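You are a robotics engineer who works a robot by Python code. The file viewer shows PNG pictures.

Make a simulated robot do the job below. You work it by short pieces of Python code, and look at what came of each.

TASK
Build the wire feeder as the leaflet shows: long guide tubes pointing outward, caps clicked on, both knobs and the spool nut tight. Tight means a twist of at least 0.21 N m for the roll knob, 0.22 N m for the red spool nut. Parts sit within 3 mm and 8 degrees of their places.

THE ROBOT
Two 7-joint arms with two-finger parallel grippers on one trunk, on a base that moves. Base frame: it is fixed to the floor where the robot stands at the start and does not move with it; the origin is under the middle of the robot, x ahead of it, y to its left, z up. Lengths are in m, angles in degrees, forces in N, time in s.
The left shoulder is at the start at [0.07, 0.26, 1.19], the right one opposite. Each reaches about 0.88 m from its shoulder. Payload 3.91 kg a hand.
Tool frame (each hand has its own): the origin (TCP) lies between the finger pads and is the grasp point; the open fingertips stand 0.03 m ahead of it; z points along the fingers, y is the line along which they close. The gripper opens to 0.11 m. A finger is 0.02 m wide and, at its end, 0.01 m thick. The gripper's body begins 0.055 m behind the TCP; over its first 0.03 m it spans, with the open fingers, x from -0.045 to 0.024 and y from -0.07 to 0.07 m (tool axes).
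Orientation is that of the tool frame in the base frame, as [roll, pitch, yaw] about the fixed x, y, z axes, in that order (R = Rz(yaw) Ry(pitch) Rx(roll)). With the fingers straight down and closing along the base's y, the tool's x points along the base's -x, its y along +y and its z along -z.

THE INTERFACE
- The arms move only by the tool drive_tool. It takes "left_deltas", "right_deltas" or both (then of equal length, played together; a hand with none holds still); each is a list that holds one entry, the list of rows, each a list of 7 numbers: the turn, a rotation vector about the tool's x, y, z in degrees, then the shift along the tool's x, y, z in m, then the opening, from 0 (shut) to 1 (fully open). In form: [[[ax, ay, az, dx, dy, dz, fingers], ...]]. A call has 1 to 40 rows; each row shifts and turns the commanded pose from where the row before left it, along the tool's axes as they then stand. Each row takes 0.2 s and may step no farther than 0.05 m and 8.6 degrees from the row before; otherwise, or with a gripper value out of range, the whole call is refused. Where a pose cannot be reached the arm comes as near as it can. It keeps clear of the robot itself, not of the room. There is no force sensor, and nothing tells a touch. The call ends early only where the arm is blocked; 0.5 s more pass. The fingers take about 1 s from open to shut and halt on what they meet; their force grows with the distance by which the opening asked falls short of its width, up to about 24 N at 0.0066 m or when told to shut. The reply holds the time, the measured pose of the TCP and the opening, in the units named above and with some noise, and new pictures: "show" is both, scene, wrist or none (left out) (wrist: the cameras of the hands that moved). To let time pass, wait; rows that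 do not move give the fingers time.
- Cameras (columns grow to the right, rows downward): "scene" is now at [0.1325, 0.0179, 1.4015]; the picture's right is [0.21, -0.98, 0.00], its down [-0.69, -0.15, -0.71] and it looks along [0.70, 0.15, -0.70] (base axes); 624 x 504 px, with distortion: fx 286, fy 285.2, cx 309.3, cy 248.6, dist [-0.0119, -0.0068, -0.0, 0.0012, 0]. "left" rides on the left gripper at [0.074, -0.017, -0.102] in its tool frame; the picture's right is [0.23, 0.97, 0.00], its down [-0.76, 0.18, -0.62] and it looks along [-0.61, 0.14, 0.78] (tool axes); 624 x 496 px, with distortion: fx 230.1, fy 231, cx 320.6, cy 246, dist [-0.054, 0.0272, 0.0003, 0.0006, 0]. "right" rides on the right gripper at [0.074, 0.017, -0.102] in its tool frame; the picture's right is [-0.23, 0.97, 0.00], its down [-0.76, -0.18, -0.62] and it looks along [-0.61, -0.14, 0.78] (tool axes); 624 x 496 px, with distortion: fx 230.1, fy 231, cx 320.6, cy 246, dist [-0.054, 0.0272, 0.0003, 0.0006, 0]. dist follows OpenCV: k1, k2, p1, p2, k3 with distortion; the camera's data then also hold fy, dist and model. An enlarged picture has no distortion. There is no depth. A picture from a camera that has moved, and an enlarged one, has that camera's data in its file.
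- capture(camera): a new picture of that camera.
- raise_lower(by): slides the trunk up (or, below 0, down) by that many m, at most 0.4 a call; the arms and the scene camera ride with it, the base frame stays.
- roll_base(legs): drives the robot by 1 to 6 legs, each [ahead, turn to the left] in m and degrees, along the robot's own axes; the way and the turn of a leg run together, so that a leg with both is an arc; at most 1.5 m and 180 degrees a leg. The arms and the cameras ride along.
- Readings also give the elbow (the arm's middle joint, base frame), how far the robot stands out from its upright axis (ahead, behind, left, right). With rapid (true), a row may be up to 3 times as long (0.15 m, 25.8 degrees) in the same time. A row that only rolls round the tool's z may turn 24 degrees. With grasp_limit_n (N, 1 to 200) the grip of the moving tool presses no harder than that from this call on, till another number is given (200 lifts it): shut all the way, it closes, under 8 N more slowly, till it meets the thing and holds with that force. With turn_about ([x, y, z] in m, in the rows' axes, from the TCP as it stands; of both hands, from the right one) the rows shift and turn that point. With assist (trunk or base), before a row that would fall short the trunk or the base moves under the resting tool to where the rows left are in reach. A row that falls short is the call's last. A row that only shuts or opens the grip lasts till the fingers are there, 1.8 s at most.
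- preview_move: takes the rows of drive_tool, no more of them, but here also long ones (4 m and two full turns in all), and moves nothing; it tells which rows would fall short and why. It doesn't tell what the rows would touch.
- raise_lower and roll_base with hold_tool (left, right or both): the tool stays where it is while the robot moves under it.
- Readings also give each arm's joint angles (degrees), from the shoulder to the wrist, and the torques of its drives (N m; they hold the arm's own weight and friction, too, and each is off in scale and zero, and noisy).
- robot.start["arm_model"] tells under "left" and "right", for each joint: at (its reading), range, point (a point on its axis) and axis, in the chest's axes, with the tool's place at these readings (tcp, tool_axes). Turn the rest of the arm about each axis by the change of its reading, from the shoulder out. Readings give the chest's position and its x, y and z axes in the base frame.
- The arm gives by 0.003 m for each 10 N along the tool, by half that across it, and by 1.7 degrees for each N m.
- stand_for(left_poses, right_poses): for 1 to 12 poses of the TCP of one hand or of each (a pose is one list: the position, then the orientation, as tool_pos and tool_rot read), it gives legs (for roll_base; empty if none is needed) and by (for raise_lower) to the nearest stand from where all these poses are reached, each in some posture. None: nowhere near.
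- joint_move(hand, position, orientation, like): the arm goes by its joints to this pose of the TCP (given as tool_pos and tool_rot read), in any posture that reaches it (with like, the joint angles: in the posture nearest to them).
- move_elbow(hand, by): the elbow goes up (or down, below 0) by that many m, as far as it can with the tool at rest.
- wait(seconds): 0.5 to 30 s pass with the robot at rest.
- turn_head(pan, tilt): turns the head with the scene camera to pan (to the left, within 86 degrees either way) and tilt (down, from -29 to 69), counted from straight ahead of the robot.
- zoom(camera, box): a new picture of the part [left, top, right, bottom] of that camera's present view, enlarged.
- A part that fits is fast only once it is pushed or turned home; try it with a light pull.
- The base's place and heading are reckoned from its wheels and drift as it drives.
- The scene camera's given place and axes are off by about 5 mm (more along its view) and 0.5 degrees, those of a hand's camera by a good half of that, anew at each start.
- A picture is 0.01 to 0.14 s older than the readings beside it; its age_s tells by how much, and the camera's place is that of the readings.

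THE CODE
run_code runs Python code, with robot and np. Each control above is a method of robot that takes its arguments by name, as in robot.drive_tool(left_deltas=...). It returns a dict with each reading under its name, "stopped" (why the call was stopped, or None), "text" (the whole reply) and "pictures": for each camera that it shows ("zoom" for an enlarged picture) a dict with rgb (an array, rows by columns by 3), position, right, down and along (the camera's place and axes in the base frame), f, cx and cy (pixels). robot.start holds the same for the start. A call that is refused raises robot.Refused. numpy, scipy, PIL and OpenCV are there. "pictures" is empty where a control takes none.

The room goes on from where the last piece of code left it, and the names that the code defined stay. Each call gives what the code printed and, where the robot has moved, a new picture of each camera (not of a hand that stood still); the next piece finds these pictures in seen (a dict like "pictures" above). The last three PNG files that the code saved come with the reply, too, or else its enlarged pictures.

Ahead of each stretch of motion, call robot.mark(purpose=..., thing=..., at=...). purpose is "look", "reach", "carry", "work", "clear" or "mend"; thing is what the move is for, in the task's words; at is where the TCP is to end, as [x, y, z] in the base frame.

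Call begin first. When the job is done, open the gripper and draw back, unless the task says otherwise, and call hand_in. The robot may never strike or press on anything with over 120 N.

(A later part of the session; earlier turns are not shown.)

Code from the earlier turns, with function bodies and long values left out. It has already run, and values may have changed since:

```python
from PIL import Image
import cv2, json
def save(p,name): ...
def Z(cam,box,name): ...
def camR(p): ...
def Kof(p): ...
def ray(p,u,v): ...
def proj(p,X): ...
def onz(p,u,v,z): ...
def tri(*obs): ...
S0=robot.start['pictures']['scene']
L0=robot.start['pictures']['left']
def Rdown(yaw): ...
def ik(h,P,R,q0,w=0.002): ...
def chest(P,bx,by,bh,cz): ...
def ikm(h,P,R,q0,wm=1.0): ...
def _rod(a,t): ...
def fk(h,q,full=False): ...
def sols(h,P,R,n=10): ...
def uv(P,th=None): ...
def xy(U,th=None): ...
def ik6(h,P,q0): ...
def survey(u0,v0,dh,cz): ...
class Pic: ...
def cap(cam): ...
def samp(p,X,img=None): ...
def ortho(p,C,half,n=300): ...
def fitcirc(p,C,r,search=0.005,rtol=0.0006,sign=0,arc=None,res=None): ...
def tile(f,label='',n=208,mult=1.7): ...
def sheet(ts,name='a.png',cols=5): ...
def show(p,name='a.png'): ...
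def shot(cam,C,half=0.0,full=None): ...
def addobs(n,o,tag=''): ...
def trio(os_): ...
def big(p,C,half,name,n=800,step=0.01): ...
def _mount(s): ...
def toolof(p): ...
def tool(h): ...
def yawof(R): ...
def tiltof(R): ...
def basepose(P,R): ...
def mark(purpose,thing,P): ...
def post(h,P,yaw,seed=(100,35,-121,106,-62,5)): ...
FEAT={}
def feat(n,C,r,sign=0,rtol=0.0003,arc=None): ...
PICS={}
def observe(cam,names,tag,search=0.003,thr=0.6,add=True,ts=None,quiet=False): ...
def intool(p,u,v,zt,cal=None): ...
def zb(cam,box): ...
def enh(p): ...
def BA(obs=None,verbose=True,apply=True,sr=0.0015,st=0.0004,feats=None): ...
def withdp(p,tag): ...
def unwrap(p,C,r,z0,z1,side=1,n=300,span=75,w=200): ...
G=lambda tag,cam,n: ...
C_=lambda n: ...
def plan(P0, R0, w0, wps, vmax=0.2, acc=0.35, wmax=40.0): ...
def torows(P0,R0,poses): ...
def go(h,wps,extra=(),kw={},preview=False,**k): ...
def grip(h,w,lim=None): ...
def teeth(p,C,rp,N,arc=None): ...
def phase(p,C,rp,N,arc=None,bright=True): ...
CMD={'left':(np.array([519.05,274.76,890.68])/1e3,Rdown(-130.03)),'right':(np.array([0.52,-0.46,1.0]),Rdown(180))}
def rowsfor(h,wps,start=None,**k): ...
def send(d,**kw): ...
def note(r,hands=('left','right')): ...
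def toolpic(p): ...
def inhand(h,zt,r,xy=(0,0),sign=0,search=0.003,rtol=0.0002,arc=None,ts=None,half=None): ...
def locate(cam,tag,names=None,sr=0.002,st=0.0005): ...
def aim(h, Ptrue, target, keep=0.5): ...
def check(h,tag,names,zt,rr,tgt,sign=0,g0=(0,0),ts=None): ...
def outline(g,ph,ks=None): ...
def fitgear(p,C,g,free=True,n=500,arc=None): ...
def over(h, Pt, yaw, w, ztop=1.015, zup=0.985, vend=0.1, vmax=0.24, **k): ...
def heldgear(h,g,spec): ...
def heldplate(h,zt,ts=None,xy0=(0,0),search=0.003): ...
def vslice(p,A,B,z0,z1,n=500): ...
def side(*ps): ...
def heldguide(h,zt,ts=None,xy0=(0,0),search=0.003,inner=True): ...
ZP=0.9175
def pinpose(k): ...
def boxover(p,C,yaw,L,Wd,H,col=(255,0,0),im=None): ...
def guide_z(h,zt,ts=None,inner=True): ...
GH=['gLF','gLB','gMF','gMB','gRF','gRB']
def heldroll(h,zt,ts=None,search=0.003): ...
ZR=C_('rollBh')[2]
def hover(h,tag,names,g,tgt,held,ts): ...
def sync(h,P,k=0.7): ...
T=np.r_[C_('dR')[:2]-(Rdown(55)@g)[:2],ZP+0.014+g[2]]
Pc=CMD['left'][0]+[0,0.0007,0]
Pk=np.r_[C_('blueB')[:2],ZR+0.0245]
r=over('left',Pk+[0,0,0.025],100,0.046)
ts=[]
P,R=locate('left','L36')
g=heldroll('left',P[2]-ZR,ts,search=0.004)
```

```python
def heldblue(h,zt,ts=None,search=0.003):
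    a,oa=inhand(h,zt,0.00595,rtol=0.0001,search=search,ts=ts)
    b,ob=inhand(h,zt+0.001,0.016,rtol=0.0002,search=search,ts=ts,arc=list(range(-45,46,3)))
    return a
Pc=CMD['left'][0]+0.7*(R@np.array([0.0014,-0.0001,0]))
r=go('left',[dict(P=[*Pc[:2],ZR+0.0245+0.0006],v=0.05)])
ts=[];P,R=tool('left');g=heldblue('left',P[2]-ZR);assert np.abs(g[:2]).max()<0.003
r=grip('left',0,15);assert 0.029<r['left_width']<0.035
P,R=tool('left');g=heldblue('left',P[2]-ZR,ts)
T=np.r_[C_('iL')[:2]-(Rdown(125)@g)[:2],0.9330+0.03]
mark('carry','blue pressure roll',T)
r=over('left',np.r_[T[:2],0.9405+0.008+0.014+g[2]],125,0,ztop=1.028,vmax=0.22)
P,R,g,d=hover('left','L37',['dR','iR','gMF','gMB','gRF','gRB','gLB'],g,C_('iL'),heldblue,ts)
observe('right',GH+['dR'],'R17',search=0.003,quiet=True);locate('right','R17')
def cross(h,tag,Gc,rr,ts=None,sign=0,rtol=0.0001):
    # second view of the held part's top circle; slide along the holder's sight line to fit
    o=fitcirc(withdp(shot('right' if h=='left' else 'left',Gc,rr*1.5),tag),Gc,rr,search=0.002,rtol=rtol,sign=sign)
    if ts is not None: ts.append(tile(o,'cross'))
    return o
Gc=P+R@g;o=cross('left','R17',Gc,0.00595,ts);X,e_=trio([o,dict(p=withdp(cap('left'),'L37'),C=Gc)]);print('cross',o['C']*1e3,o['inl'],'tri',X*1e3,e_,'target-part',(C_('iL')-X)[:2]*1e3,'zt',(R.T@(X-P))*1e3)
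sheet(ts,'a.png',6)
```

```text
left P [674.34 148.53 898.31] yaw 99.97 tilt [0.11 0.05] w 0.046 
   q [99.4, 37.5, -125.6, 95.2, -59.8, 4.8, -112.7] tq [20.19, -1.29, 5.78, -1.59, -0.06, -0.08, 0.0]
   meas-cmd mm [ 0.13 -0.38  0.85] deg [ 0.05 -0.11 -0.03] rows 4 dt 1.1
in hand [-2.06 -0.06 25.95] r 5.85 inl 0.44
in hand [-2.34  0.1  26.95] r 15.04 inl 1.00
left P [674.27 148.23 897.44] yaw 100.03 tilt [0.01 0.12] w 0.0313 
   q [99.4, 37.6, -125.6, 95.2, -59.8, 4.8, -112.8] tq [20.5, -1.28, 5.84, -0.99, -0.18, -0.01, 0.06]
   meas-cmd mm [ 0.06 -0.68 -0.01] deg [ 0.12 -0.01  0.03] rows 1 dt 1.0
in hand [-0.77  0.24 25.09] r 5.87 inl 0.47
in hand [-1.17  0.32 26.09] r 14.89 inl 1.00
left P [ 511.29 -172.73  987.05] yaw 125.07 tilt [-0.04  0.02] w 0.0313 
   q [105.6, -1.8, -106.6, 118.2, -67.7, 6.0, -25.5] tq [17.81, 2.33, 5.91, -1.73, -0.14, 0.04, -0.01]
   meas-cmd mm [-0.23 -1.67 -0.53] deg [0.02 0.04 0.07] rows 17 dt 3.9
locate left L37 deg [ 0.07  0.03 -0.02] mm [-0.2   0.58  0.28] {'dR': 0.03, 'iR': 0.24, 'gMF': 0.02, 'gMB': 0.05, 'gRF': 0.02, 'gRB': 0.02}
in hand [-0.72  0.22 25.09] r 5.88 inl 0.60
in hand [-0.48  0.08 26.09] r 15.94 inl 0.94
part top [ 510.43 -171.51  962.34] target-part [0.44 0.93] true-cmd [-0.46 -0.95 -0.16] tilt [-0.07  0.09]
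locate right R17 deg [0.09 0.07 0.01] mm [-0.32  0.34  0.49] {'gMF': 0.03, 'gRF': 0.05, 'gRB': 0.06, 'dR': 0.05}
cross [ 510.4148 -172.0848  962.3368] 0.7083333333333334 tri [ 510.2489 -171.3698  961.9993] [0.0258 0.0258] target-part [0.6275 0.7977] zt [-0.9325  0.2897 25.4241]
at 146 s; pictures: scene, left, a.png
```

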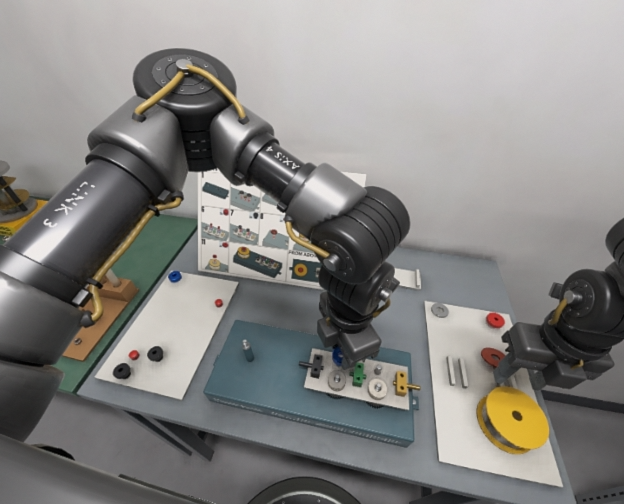

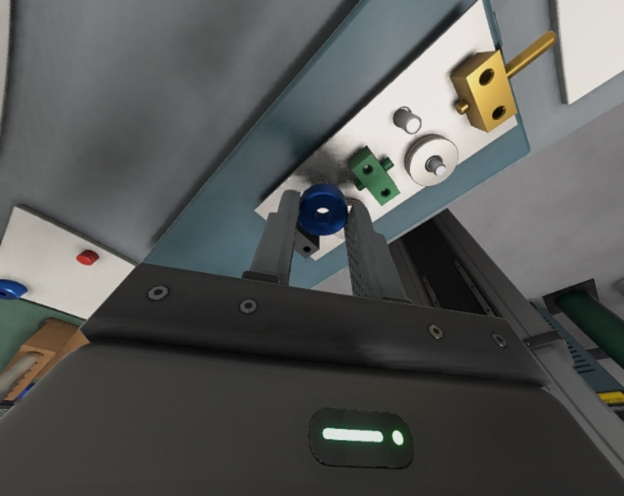

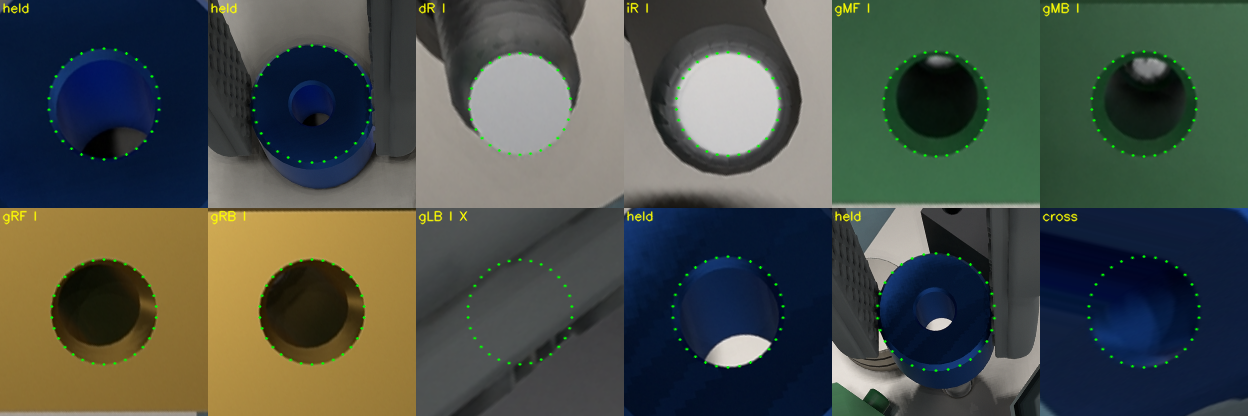

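```python
Pc=CMD['left'][0]+[0.0004,0.00075,0]
r=go('left',[dict(P=[*Pc[:2],0.982],rad=0.001,v=0.03),dict(P=[*Pc[:2],0.9630],v=0.022)])
ts=[];P,R,g2,d=hover('left','L38',['dR','gMF','gMB','gRF','gRB'],g,C_('iL'),heldblue,ts)
side(shot('left',[*T[:2],0.935],0.04),shot('right',[*T[:2],0.935],0.04)).save('b.png')
```

```text
left P [ 511.49 -169.87  962.6 ] yaw 125.12 tilt [ 0.07 -0.03] w 0.0313 
   q [102.7, -2.1, -108.8, 117.2, -67.2, 2.7, -26.6] tq [17.37, 1.61, 4.8, -0.82, -0.62, 0.21, -0.03]
   meas-cmd mm [-0.42  0.44 -0.4 ] deg [-0.03 -0.07  0.12] rows 6 dt 1.6
locate left L38 deg [-0.08 -0.    0.02] mm [ 0.38 -0.42  0.46] {'dR': 0.03, 'gMF': 0.03, 'gMB': 0.03, 'gRF': 0.03, 'gRB': 0.02}
in hand [-0.69  0.25 25.09] r 5.88 inl 0.54
in hand [-0.29  0.04 26.09] r 15.68 inl 0.77
part top [ 511.29 -170.08  937.91] target-part [-0.41 -0.49] true-cmd [-0.06 -0.14 -0.  ] tilt [ 0.07 -0.11]
at 148 s; pictures: scene, left, b.png
```

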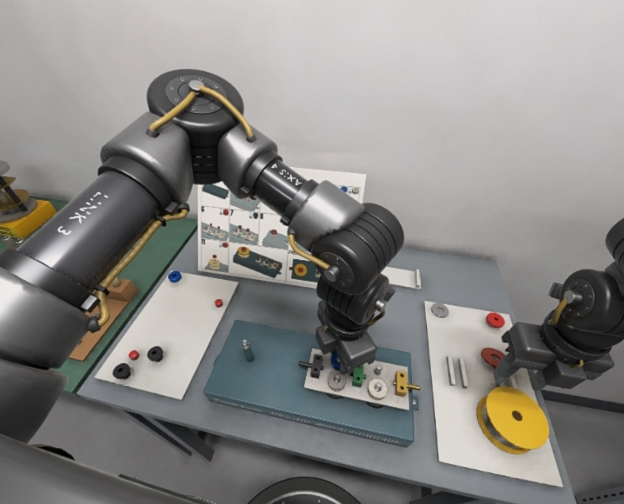

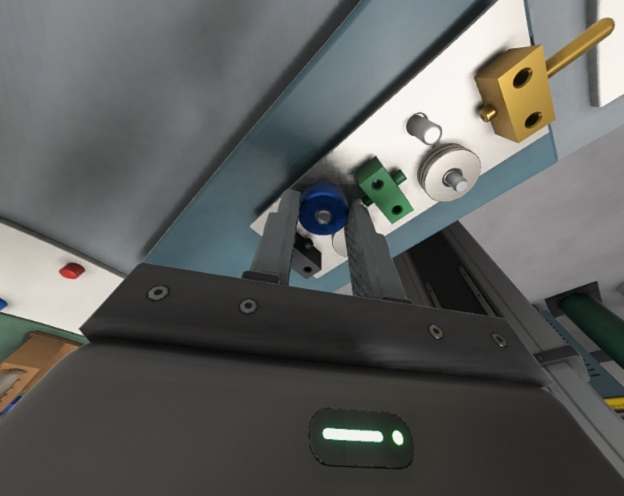

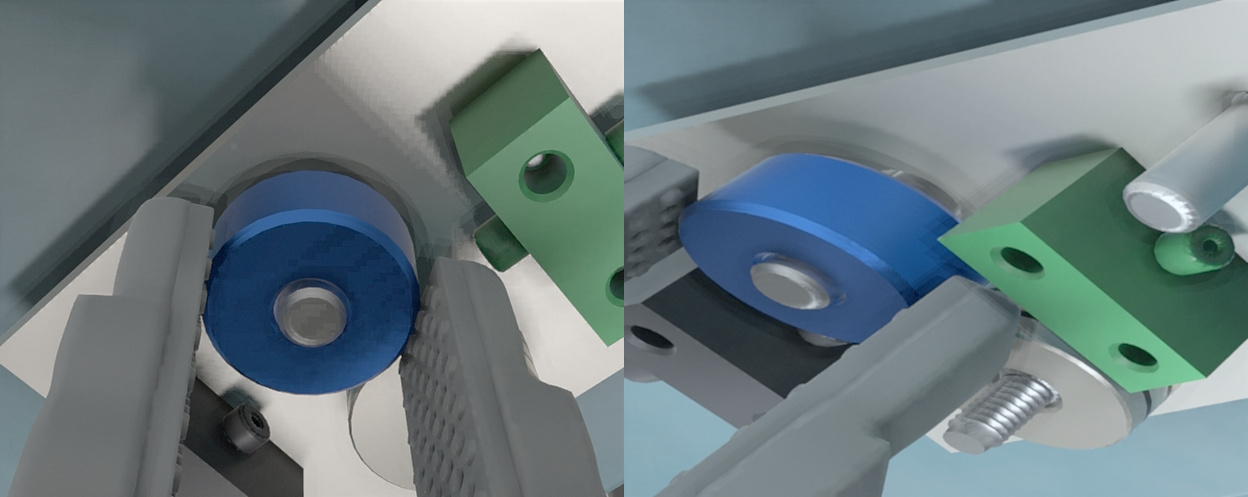

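```python
sync('left',P)
mark('clear','blue pressure roll',CMD['left'][0]+[0,0,0.04])
r=grip('left',0.037)
X,e_=tri((S0,51,253),(L0,475,121));print('tube top',uv(X),e_)
X,e_=tri((S0,29,255),(L0,513,113));print('tube top 2',uv(X),e_)
side(shot('left',[*T[:2],0.935],0.04),shot('right',[*T[:2],0.935],0.04)).save('b.png')
def seat(n,tagL,tagR,z=0.9314):
    C=np.r_[C_(n)[:2],z];oo=[fitcirc(withdp(shot(c,C,0.02),t),C,0.0149,search=0.002,rtol=0.0002) for c,t in(('left',tagL),('right',tagR))]
    print([(np.round(o['C']*1e3,2),round(o['r']*1e3,2),round(o['inl'],2)) for o in oo],*trio(oo))
seat('iL','L38','R17')
```

```text
left P [ 512.44 -169.21  961.6 ] yaw 125.19 tilt [ 0.01 -0.1 ] w 0.0373 
   q [102.6, -2.0, -108.8, 117.3, -67.2, 2.7, -26.6] tq [18.47, 1.34, 6.0, -1.41, -0.12, 0.01, 0.03]
   meas-cmd mm [ 0.57  1.2  -1.4 ] deg [-0.1  -0.01  0.19] rows 1 dt 0.8
tube top [0.6008 0.3954 1.0094] [2.2124 2.2124]
tube top 2 [0.5981 0.4327 1.0137] [2.4852 2.4852]
[(array([ 512.68, -171.34,  931.4 ]), np.float64(14.79), np.float64(0.79)), (array([ 511.41, -170.74,  931.4 ]), np.float64(14.9), np.float64(0.79))] [ 0.5121 -0.1713  0.9315] [0.5777 0.5777]
at 148 s; pictures: scene, left, b.png
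```

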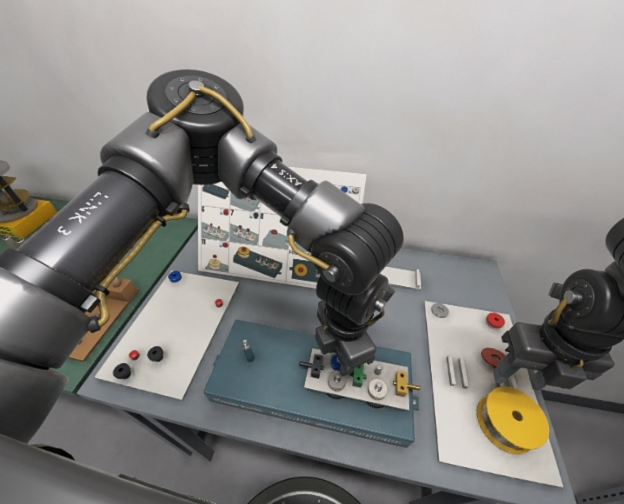

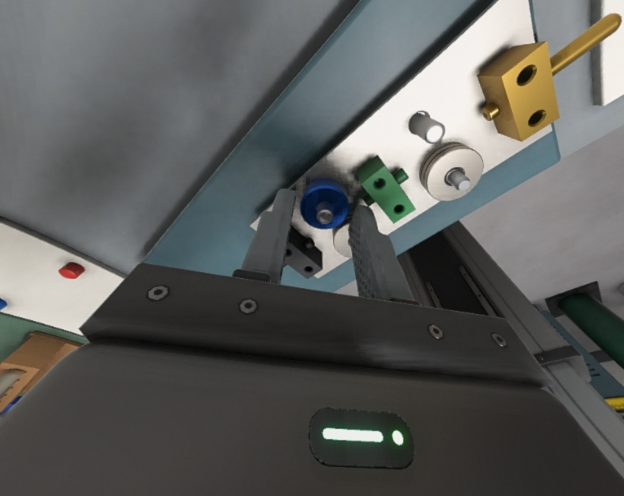

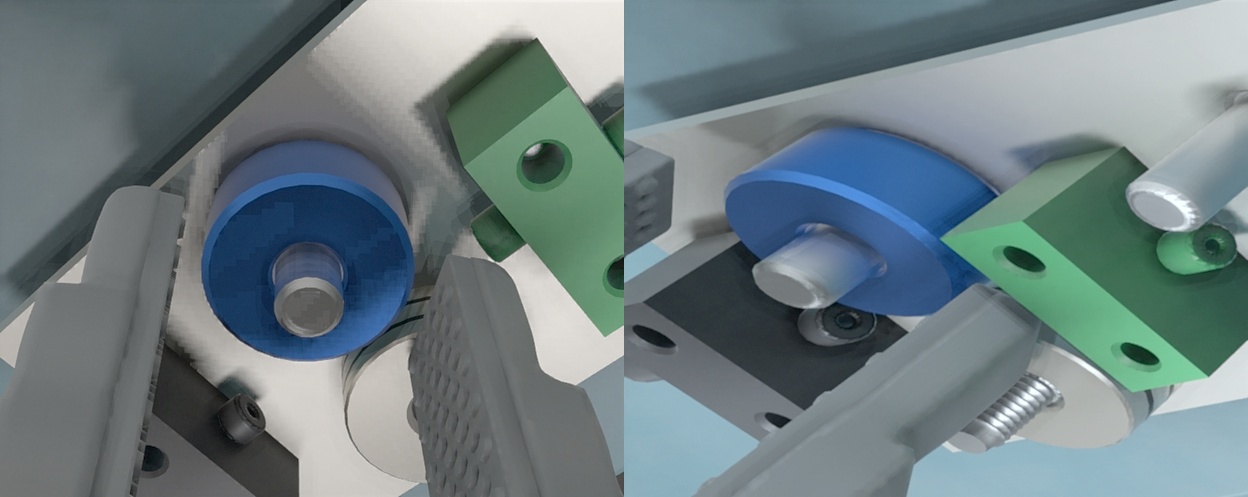

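```python
Pk=np.r_[C_('blueA')[:2],ZR+0.0245]
mark('reach','second blue pressure roll',Pk)
r=over('left',Pk+[0,0,0.025],110,0.046)
ts=[];o=observe('left',['blueA'],'L39',ts=ts);P,R=tool('left');g=heldblue('left',P[2]-ZR,ts,search=0.004);sheet(ts,'a.png',6)
```

```text
left P [678.1  291.35 920.84] yaw 109.86 tilt [ 0.05 -0.11] w 0.0449 
   q [101.5, 50.6, -125.4, 83.9, -64.3, 10.0, -126.4] tq [19.29, -2.03, 5.68, -2.16, -0.03, 0.05, -0.01]
   meas-cmd mm [-1.43  0.94 -1.02] deg [-0.11 -0.05 -0.14] rows 19 dt 4.2
blueA left [679.51 289.68 872.33] d [-0.02 -0.74] r 5.76 inl 0.44 X
in hand [ 2.18 -0.87 48.48] r 5.96 inl 0.81
in hand [ 2.32 -0.88 49.48] r 15.97 inl 1.00
at 153 s; pictures: scene, left, a.png
```

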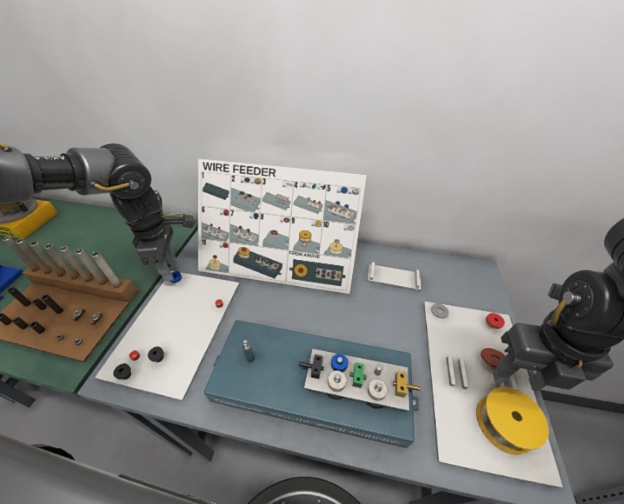

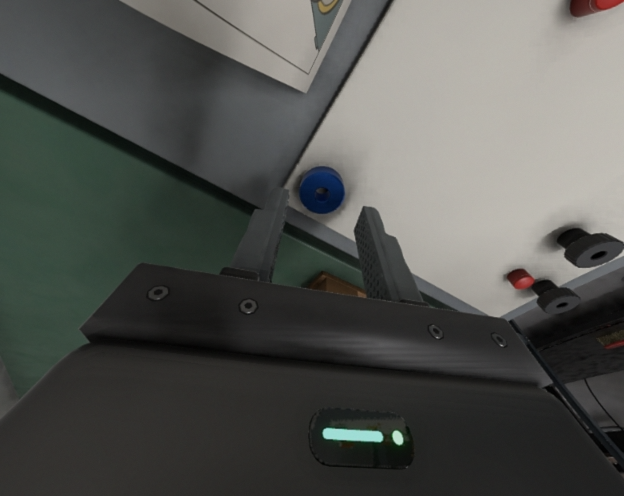

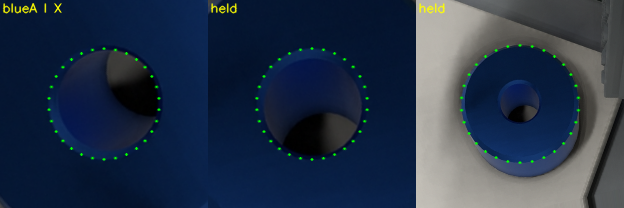

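```python
Pc=CMD['left'][0]+0.45*(R@np.r_[g[:2],0])
r=go('left',[dict(P=[*Pc[:2],ZR+0.0245],v=0.05)])
ts=[];P,R=tool('left');g=heldblue('left',P[2]-ZR);assert np.abs(g[:2]).max()<0.003
r=grip('left',0,15);assert 0.029<r['left_width']<0.035
observe('left',['knob1','knob2'],'L40',quiet=True);P,R=locate('left','L40');g=heldblue('left',P[2]-ZR,ts)
IR=np.array([0.51127,-0.24258]);IL=np.array([0.51112,-0.17055])
T=np.r_[IR-(Rdown(125)@g)[:2],0.9330+0.03]
mark('carry','second blue pressure roll',T)
r=over('left',np.r_[T[:2],0.9405+0.008+0.014+g[2]],125,0,ztop=1.028,vmax=0.22)
P,R,g,d=hover('left','L41',['dR','gMF','gMB','gRF','gRB','gLB','dL'],g,IR,heldblue,ts)
observe('right',GH+['dR'],'R18',search=0.003,quiet=True);locate('right','R18')
Gc=P+R@g;o=cross('left','R18',Gc,0.00595,ts);X,e_=trio([o,dict(p=withdp(cap('left'),'L41'),C=Gc)]);print('cross',o['C']*1e3,o['inl'],'tri',X*1e3,e_,'target-part',(IR-X[:2])*1e3,'zt',(R.T@(X-P))*1e3)
sheet(ts,'a.png',6)
```

```text
left P [681.08 289.4  895.28] yaw 109.75 tilt [ 0.08 -0.05] w 0.0449 
   q [98.1, 49.6, -125.4, 82.1, -61.6, 9.1, -126.6] tq [18.88, -1.17, 5.92, -1.68, -0.02, -0.09, 0.06]
   meas-cmd mm [ 0.85 -0.22 -1.57] deg [-0.05 -0.08 -0.25] rows 4 dt 1.3
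in hand [-0.17 -0.12 22.93] r 5.79 inl 0.54
in hand [-0.48 -0.4  23.93] r 15.20 inl 0.71
left P [680.82 290.1  896.44] yaw 109.73 tilt [-0.04 -0.17] w 0.031 
   q [98.1, 49.6, -125.4, 81.9, -61.7, 9.2, -126.7] tq [18.64, -2.16, 5.59, -2.21, -0.09, 0.01, -0.01]
   meas-cmd mm [ 0.59  0.48 -0.41] deg [-0.17  0.03 -0.27] rows 1 dt 1.2
locate left L40 deg [0. 0. 0.] mm [0. 0. 0.] {}
in hand [-0.51  0.19 24.09] r 5.82 inl 0.54
in hand [-0.85 -0.14 25.09] r 15.26 inl 0.77
left P [ 511.55 -243.56  986.32] yaw 125.05 tilt [0.13 0.06] w 0.031 
   q [104.7, -11.7, -105.0, 105.9, -68.9, 8.9, -27.1] tq [17.96, 3.43, 6.53, -1.67, -0.19, 0.06, 0.03]
   meas-cmd mm [-0.17 -0.67 -0.26] deg [ 0.06 -0.13  0.05] rows 21 dt 4.7
locate left L41 deg [ 0.07  0.03 -0.04] mm [-0.09  0.45  0.23] {'gMF': 0.02, 'gRF': 0.02, 'gRB': 0.02}
in hand [-0.4   0.21 24.09] r 5.89 inl 0.58
in hand [-0.4   0.17 25.09] r 15.76 inl 0.90
part top [ 511.09 -242.69  962.55] target-part [0.18 0.11] true-cmd [-0.27 -0.06  0.05] tilt [0.1  0.13]
locate right R18 deg [0.05 0.08 0.02] mm [-0.28  0.72  0.57] {'gLF': 0.05, 'gRF': 0.06, 'gRB': 0.08, 'dR': 0.02}
cross [ 511.2491 -243.2451  962.5507] 0.7916666666666666 tri [ 510.9545 -242.5248  962.1369] [0.05 0.05] target-part [ 0.3155 -0.0552] zt [-0.6141  0.2248 24.5009]
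at 160 s; pictures: scene, left, a.png
```

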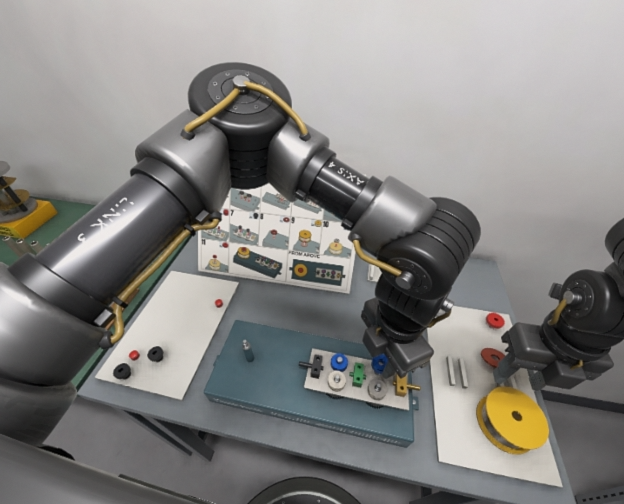

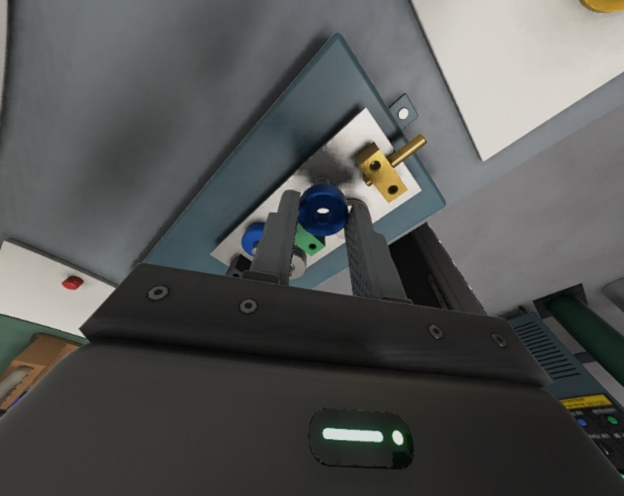

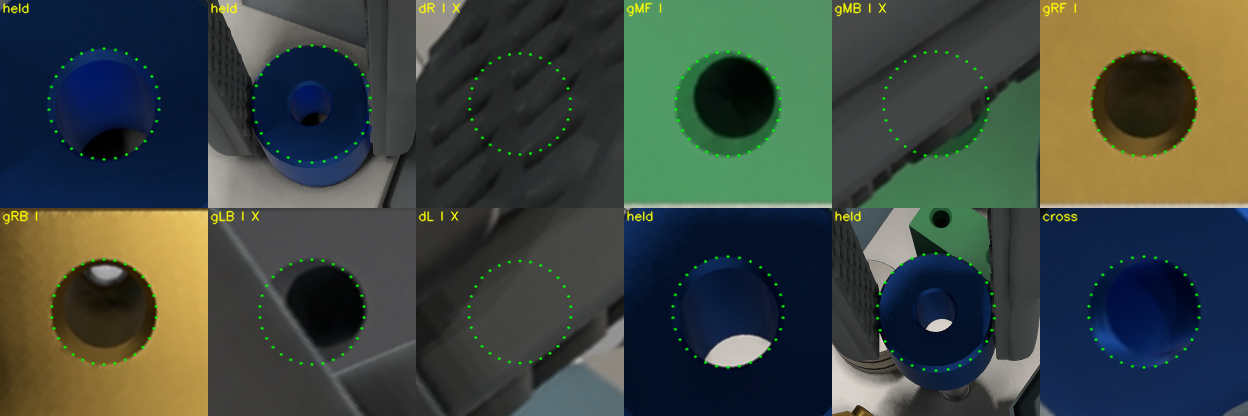

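```python
Pc=CMD['left'][0]
r=go('left',[dict(P=[*Pc[:2],0.9630],v=0.024)])
ts=[];P,R,g2,d=hover('left','L42',['gMF','gRF','gRB'],g,IR,heldblue,ts)
assert abs(P[2]-0.963)<0.0015 and np.linalg.norm(d)<0.001
sync('left',P)
mark('clear','second blue pressure roll',CMD['left'][0]+[0,0,0.04])
r=grip('left',0.037)
observe('left',['gMF','gRF','gRB'],'L43',quiet=True);locate('left','L43');seat('iR','L43','R18')
side(shot('left',[*IR,0.935],0.04),shot('right',[*IR,0.935],0.04)).save('a.png')
observe('scene',['sp','knob1','knob2','gLF'],'S9',quiet=True);locate('scene','S9')
PICS['S9','scene','capB']=shot('scene',[0.623,0.139,0.871]);PICS['S9','scene','capA']=shot('scene',[0.460,0.258,0.871])
ps=[G('L14','left','capB'),G('L36','left','capB'),G('S9','scene','capB'),G('L33','left','capA'),G('S9','scene','capA')]
sheet([255*(big(p,c,0.022,None,330)/255)**0.7 for p,c in zip(ps,[[0.623,0.139,0.871]]*3+[[0.460,0.258,0.871]]*2)],'b.png',3)
side(ps[0],ps[1]).save('c.png')
```

```text
left P [ 511.65 -243.42  962.58] yaw 125.00 tilt [0.1  0.08] w 0.031 
   q [103.0, -12.5, -107.9, 104.9, -66.9, 7.0, -27.6] tq [17.94, 2.56, 6.54, -2.24, 0.05, -0.13, -0.02]
   meas-cmd mm [-0.06 -0.53 -0.42] deg [ 0.08 -0.1   0.  ] rows 6 dt 1.5
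locate left L42 deg [ 0.05 -0.02 -0.02] mm [0.24 0.32 0.03] {'gMF': 0.01, 'gRF': 0.02, 'gRB': 0.02}
in hand [-0.25  0.19 24.09] r 6.00 inl 0.74
in hand [-0.17  0.16 25.09] r 15.96 inl 0.74
part top [ 511.69 -242.86  938.54] target-part [-0.42  0.28] true-cmd [ 0.23 -0.12 -0.37] tilt [0.12 0.13]
left P [ 512.92 -243.68  962.24] yaw 125.00 tilt [0.14 0.09] w 0.0372 
   q [103.0, -12.5, -107.9, 105.1, -66.9, 6.9, -27.4] tq [17.23, 3.08, 6.1, -1.66, -0.13, -0.04, 0.03]
   meas-cmd mm [ 1.04 -0.7  -0.5 ] deg [ 0.09 -0.14 -0.  ] rows 1 dt 1.0
locate left L43 deg [ 0.06  0.14 -0.01] mm [-1.26  0.83  0.06] {'gMF': 0.05, 'gRF': 0.03, 'gRB': 0.07}
[(array([ 511.33, -242.75,  931.4 ]), np.float64(14.9), np.float64(0.74)), (array([ 511.3 , -242.71,  931.4 ]), np.float64(14.87), np.float64(0.74))] [ 0.5113 -0.2428  0.9314] [0.0096 0.0096]
locate scene S9 deg [0.   0.01 0.  ] mm [ 0.09 -0.06 -0.02] {'sp': 0.05, 'knob1': 0.03, 'knob2': 0.04, 'gLF': 0.03}
at 162 s; pictures: scene, left, a.png, b.png, c.png
```

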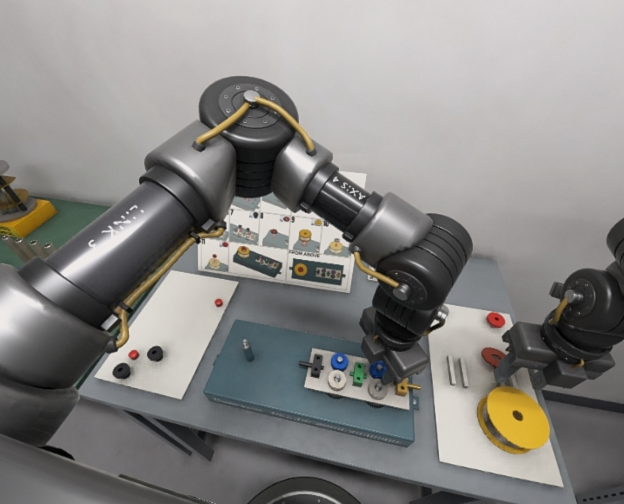

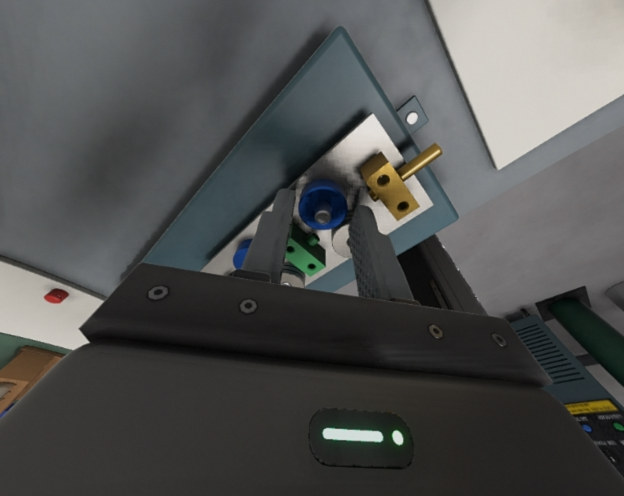

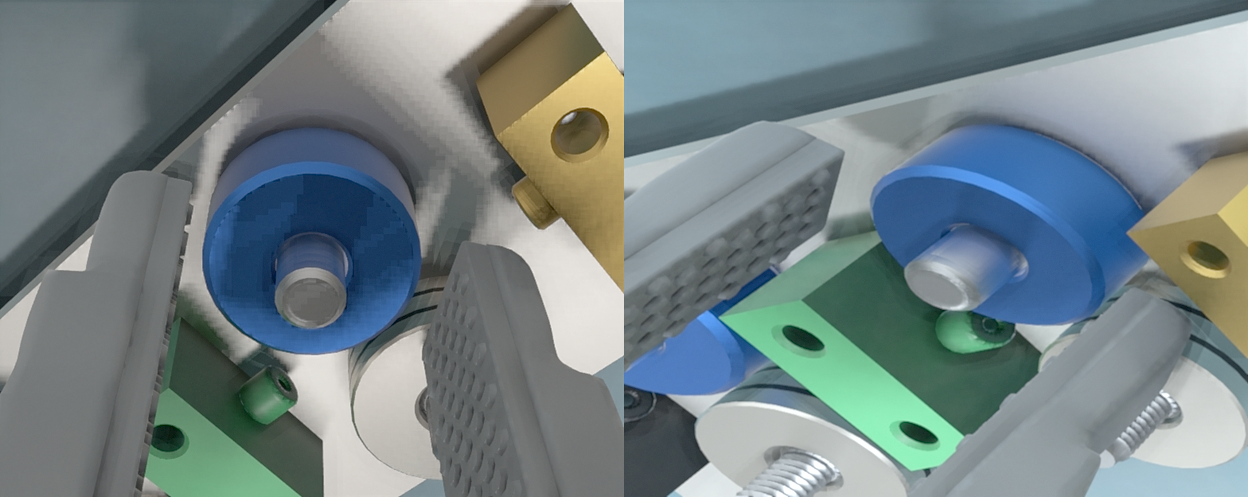

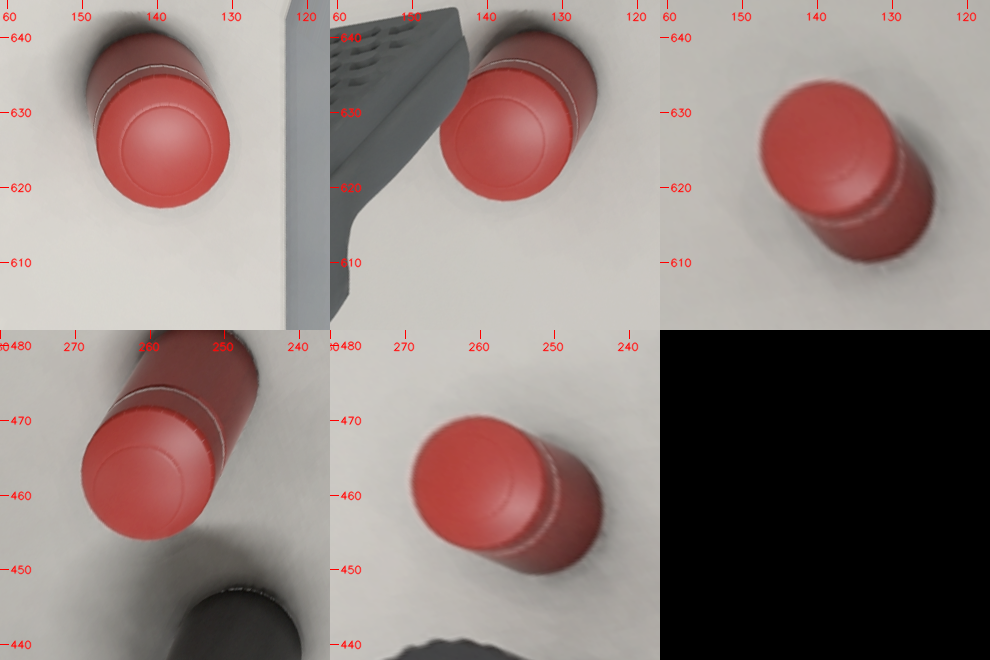

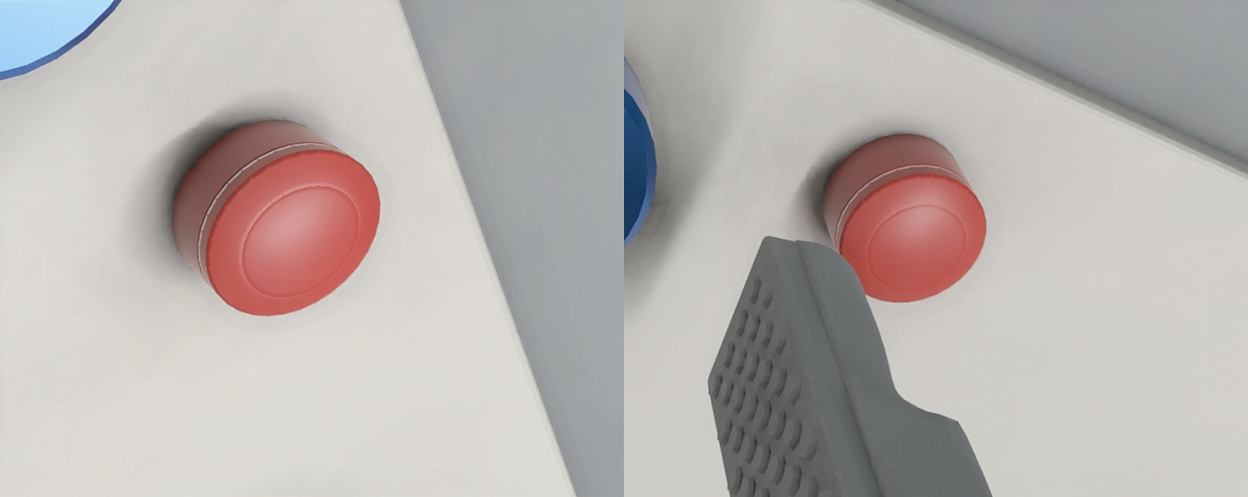

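```python
for n,C,pp in(('capB',[0.6255,0.139,0.871],ps[:3]),('capA',[0.462,0.2603,0.871],ps[3:])):
    oo=[fitcirc(p,C,0.00885,search=0.002,rtol=0.0002) for p in pp];X,e_=trio(oo);print(n,[(round(o['r']*1e3,2),round(o['inl'],2)) for o in oo],X*1e3,e_);feat(n,X,0.00885,0,0.0002)
ZC=(C_('capA')[2]+C_('capB')[2])/2;ZS=ZR-0.014;print('rim above sheet',(ZC-ZS)*1e3)
Pk=np.r_[C_('capB')[:2],ZS+0.0035+0.03]
mark('reach','red cap',Pk)
r=over('left',Pk+[0,0,0.028],125,0.032)
def heldcap(h,zt,ts=None,search=0.003): return inhand(h,zt,0.00885,rtol=0.0002,search=search,ts=ts,arc=list(range(-55,56,3))+list(range(125,236,3)))[0]
ts=[];P,R=tool('left');g=heldcap('left',P[2]-ZC,ts,search=0.004);sheet(ts,'a.png',6)
```

```text
capB [(np.float64(8.96), np.float64(0.99)), (np.float64(8.93), np.float64(0.86)), (np.float64(8.73), np.float64(0.82))] [625.9594 138.8299 869.8226] [0.4441 0.9155 0.5847]
capA [(np.float64(8.66), np.float64(0.67)), (np.float64(8.72), np.float64(0.81))] [461.9118 260.894  870.3633] [0.0126 0.0126]
rim above sheet 11.740347832330578
left P [624.92 139.46 919.51] yaw 124.82 tilt [0.06 0.09] w 0.0319 
   q [101.2, 42.3, -121.8, 109.0, -64.6, 0.1, -80.2] tq [18.27, -0.95, 6.02, -0.57, -0.03, -0.1, 0.06]
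   meas-cmd mm [-1.04  0.63 -0.34] deg [ 0.09 -0.06 -0.18] rows 17 dt 3.9
in hand [ 1.43 -0.73 49.42] r 8.99 inl 1.00
at 166 s; pictures: scene, left, a.png
```

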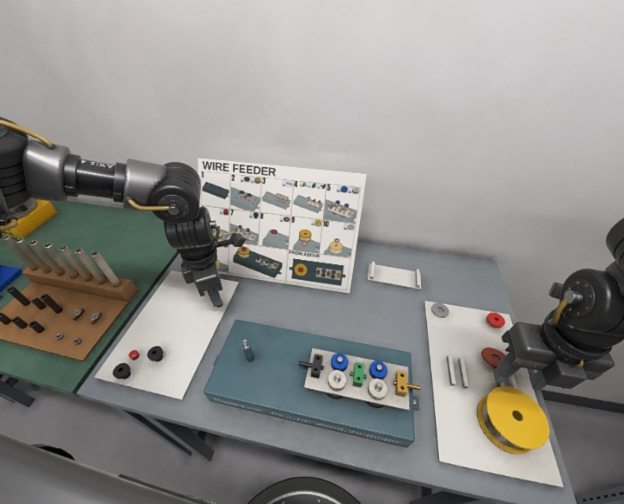

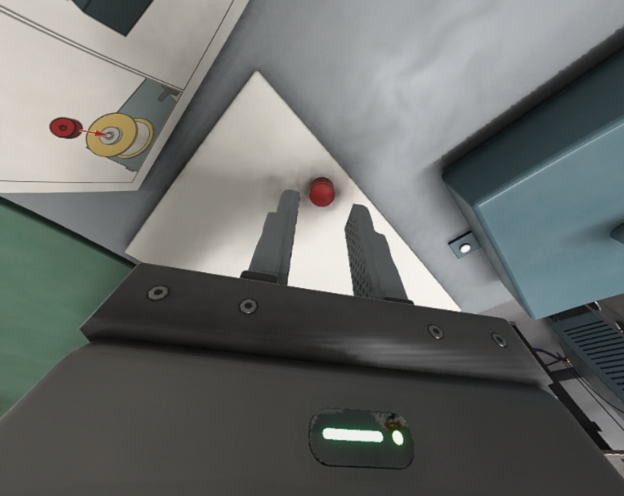

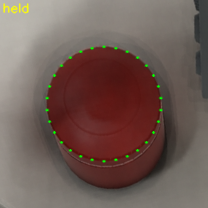

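```python
def heldcap(h,zt,ts=None,search=0.003): return inhand(h,zt,0.009,rtol=0.0002,search=search,ts=ts,arc=list(range(-55,56,3))+list(range(125,236,3)))[0]
ZC=ZS+0.0115
Pc=CMD['left'][0]+0.5*(R@np.r_[g[:2],0])
r=go('left',[dict(P=[*Pc[:2],Pk[2]],v=0.05)])
ts=[];P,R=tool('left');g=heldcap('left',P[2]-ZC);assert np.abs(g[:2]).max()<0.003
z1=P[2];r=grip('left',0,200);assert 0.014<r['left_width']<0.020
P,R=tool('left');g=heldcap('left',(P[2]+z1)/2-ZC,ts)
T=np.r_[IL-(Rdown(125)@g)[:2],0.9314+0.0115+g[2]]
mark('carry','red cap',T)
r=over('left',T+[0,0,0.009+0.007],125,0,ztop=1.022,vmax=0.22)
P,R,g,d=hover('left','L44',['dR','dL','gMF','gMB','gRF','gRB','gLB'],g,IL,heldcap,ts)
observe('right',GH+['dR'],'R19',search=0.003,quiet=True);locate('right','R19')
Gc=P+R@g;o=cross('left','R19',Gc,0.009,ts);X,e_=trio([o,dict(p=withdp(cap('left'),'L44'),C=Gc)]);print('cross',o['C']*1e3,o['inl'],'tri',X*1e3,e_,'target-part',(IL-X[:2])*1e3,'zt',(R.T@(X-P))*1e3)
sheet(ts,'a.png',6);side(shot('left',[*IL,0.95],0.02),shot('right',[*IL,0.95],0.02)).save('b.png')
```

```text
left P [626.32 137.16 891.99] yaw 124.88 tilt [ 0.08 -0.04] w 0.0319 
   q [97.5, 41.4, -122.2, 106.5, -62.4, -2.1, -81.6] tq [19.07, -0.69, 5.82, -0.28, -0.06, -0.1, 0.04]
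   meas-cmd mm [-0.35 -1.29  0.13] deg [-0.04 -0.08 -0.12] rows 4 dt 1.2
in hand [-0.69  0.23 22.13] r 9.03 inl 0.92
left P [626.47 137.22 891.98] yaw 124.88 tilt [ 0.08 -0.04] w 0.0172 
   q [97.5, 41.4, -122.2, 106.4, -62.3, -2.1, -81.7] tq [18.76, -1.11, 5.84, -0.59, -0.09, -0.03, 0.02]
   meas-cmd mm [-0.2  -1.23  0.13] deg [-0.04 -0.08 -0.12] rows 1 dt 0.7
in hand [-0.81  0.4  22.13] r 9.03 inl 0.95
left P [ 511.98 -170.88  979.74] yaw 124.86 tilt [0.13 0.08] w 0.0172 
   q [105.1, -1.7, -107.5, 118.1, -67.3, 5.1, -26.2] tq [18.14, 1.77, 5.91, -1.65, -0.19, 0.04, -0.02]
   meas-cmd mm [ 0.07  0.11 -1.29] deg [ 0.08 -0.13 -0.14] rows 16 dt 3.7
locate left L44 deg [ 0.08  0.02 -0.05] mm [0.3  0.85 0.65] {'dR': 0.01, 'gMF': 0.04, 'gMB': 0.06, 'gRF': 0.04, 'gRB': 0.02}
in hand [-0.87  0.4  22.13] r 9.07 inl 0.78
part top [ 511.53 -169.3   958.34] target-part [-0.41 -1.25] true-cmd [ 0.39  1.14 -0.56] tilt [0.12 0.16]
locate right R19 deg [ 0.09  0.07 -0.  ] mm [-0.32  0.4   0.52] {'gMF': 0.02, 'gMB': 0.03, 'gRF': 0.05, 'gRB': 0.06, 'dR': 0.05}
cross [ 511.1634 -167.1108  958.3429] 0.375 tri [ 511.9606 -169.7773  959.5358] [0.1155 0.1155] target-part [-0.8406 -0.7727] zt [-0.2294  0.3134 20.9374]
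at 172 s; pictures: scene, left, a.png, b.png
```

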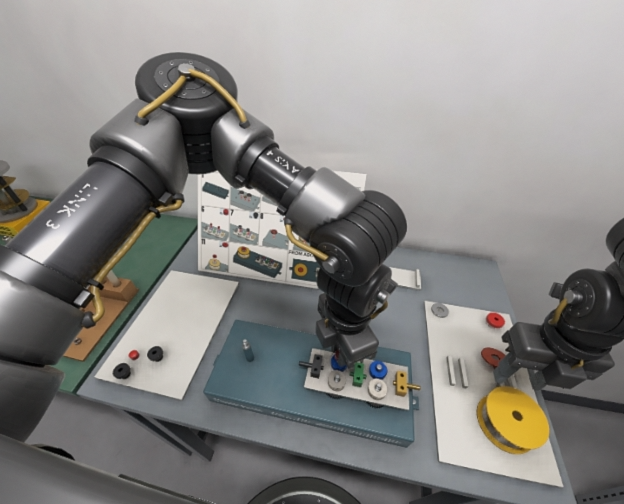

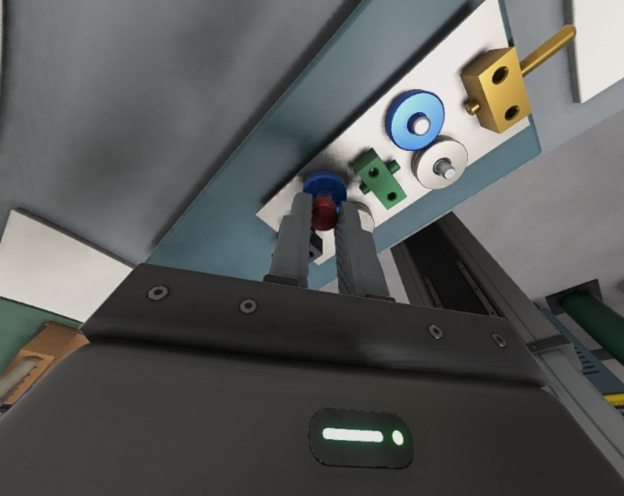

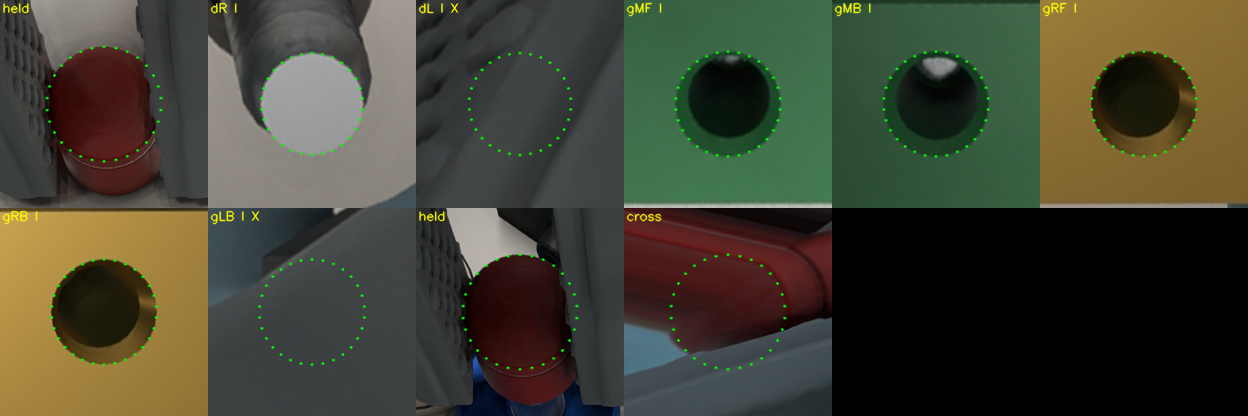

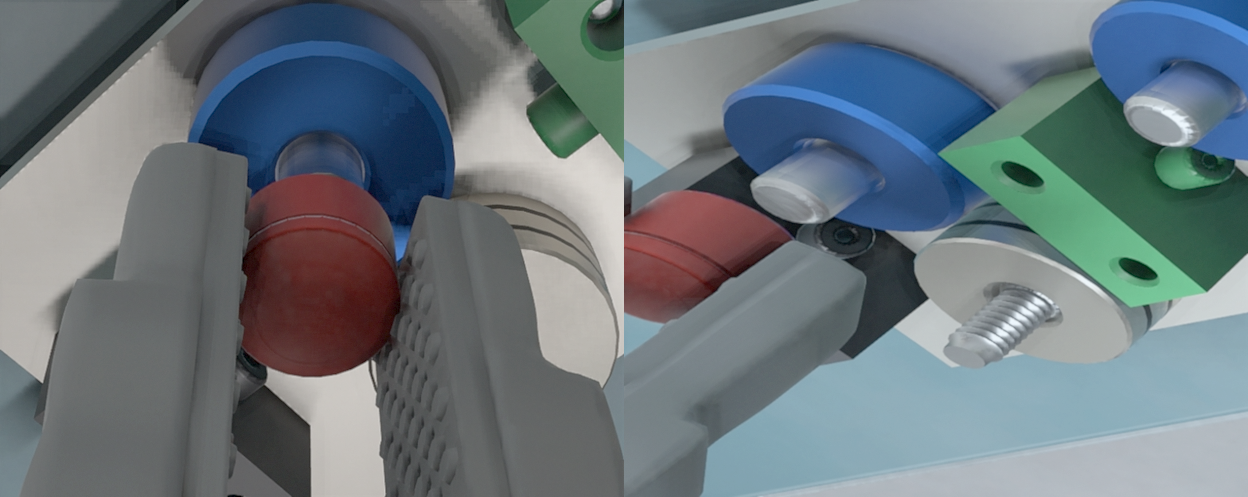

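```python
def ring(im,p,C,r,col=(0,255,0),step=10):
    an=np.radians(np.arange(0,360,step))
    for q in p.proj(np.array(C)+r*np.c_[np.cos(an),np.sin(an),0*an]): cv2.circle(im,(int(q[0]*16),int(q[1]*16)),16,col,-1,cv2.LINE_AA,4)
    return im
def capviews(Gc,tl,tr,name='a.png'):
    ims=[];oo=[]
    for c,t in(('left',tl),('right',tr)):
        p=withdp(shot(c,Gc-[0,0,0.005],0.015),t);tt=p.pose()[1];a0=np.degrees(np.arctan2(tt[1]-Gc[1],tt[0]-Gc[0]))
        im=enh(p).copy();ring(im,p,Gc,0.009);ring(im,p,Gc-[0,0,0.0115],0.009,(255,255,0));ims.append(im)
    Image.fromarray(np.hstack(ims)).save(name)
capviews(Gc,'L44','R19')
```

```text
at 172 s; pictures: a.png
```

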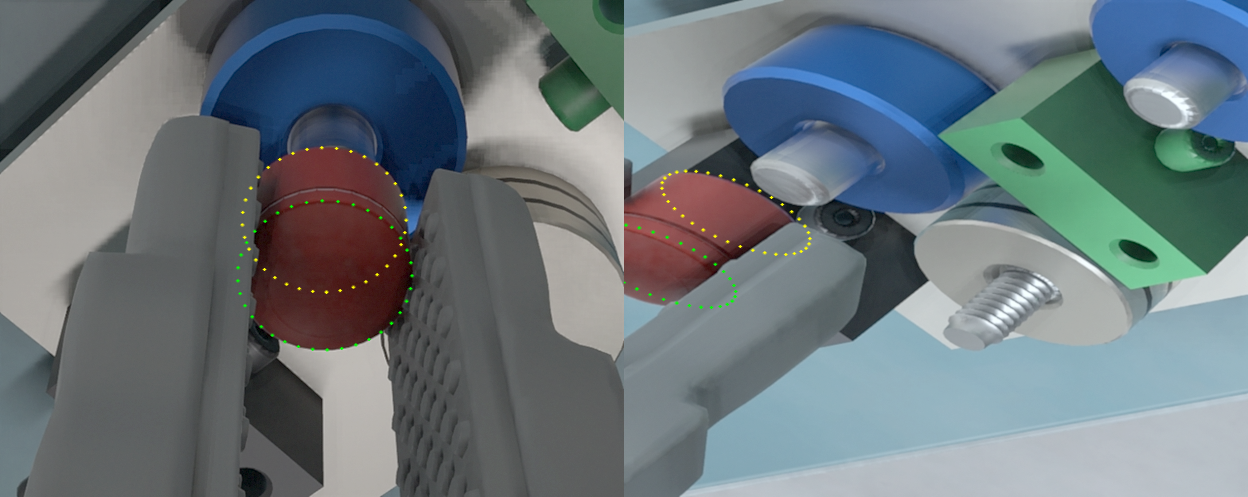

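```python
mark('work','red cap',T)
Pc=CMD['left'][0]+[-0.0005,-0.0011,0]
r=go('left',[dict(P=[*Pc[:2],0.977],rad=0.001,v=0.03),dict(P=[*Pc[:2],T[2]],v=0.02)])
ts=[];P,R,g2,d=hover('left','L45',['dR','gMF','gMB','gRF','gRB'],g,IL,heldcap,ts);Gc=P+R@g2;print('cap bottom',(Gc[2]-0.0115)*1e3)
capviews(Gc,'L45','R19')
```

```text
left P [ 510.66 -170.58  964.97] yaw 124.87 tilt [-0.04  0.15] w 0.0172 
   q [103.3, -2.4, -108.7, 117.2, -67.1, 3.4, -26.6] tq [17.17, 1.6, 6.37, -1.76, 0.59, -0.43, -0.01]
   meas-cmd mm [-0.75  1.51 -0.06] deg [ 0.14  0.04 -0.13] rows 4 dt 1.2
locate left L45 deg [-0.01 -0.07  0.  ] mm [ 0.74 -0.04  0.07] {'dR': 0.04, 'gMF': 0.05, 'gMB': 0.03, 'gRF': 0.02, 'gRB': 0.02}
in hand [-0.83  0.45 22.13] r 9.07 inl 0.86
part top [ 510.69 -170.17  942.83] target-part [ 0.43 -0.38] true-cmd [ 0.12  1.44 -0.07] tilt [0.03 0.13]
cap bottom 931.329897091897
at 173 s; pictures: scene, left, a.png
```

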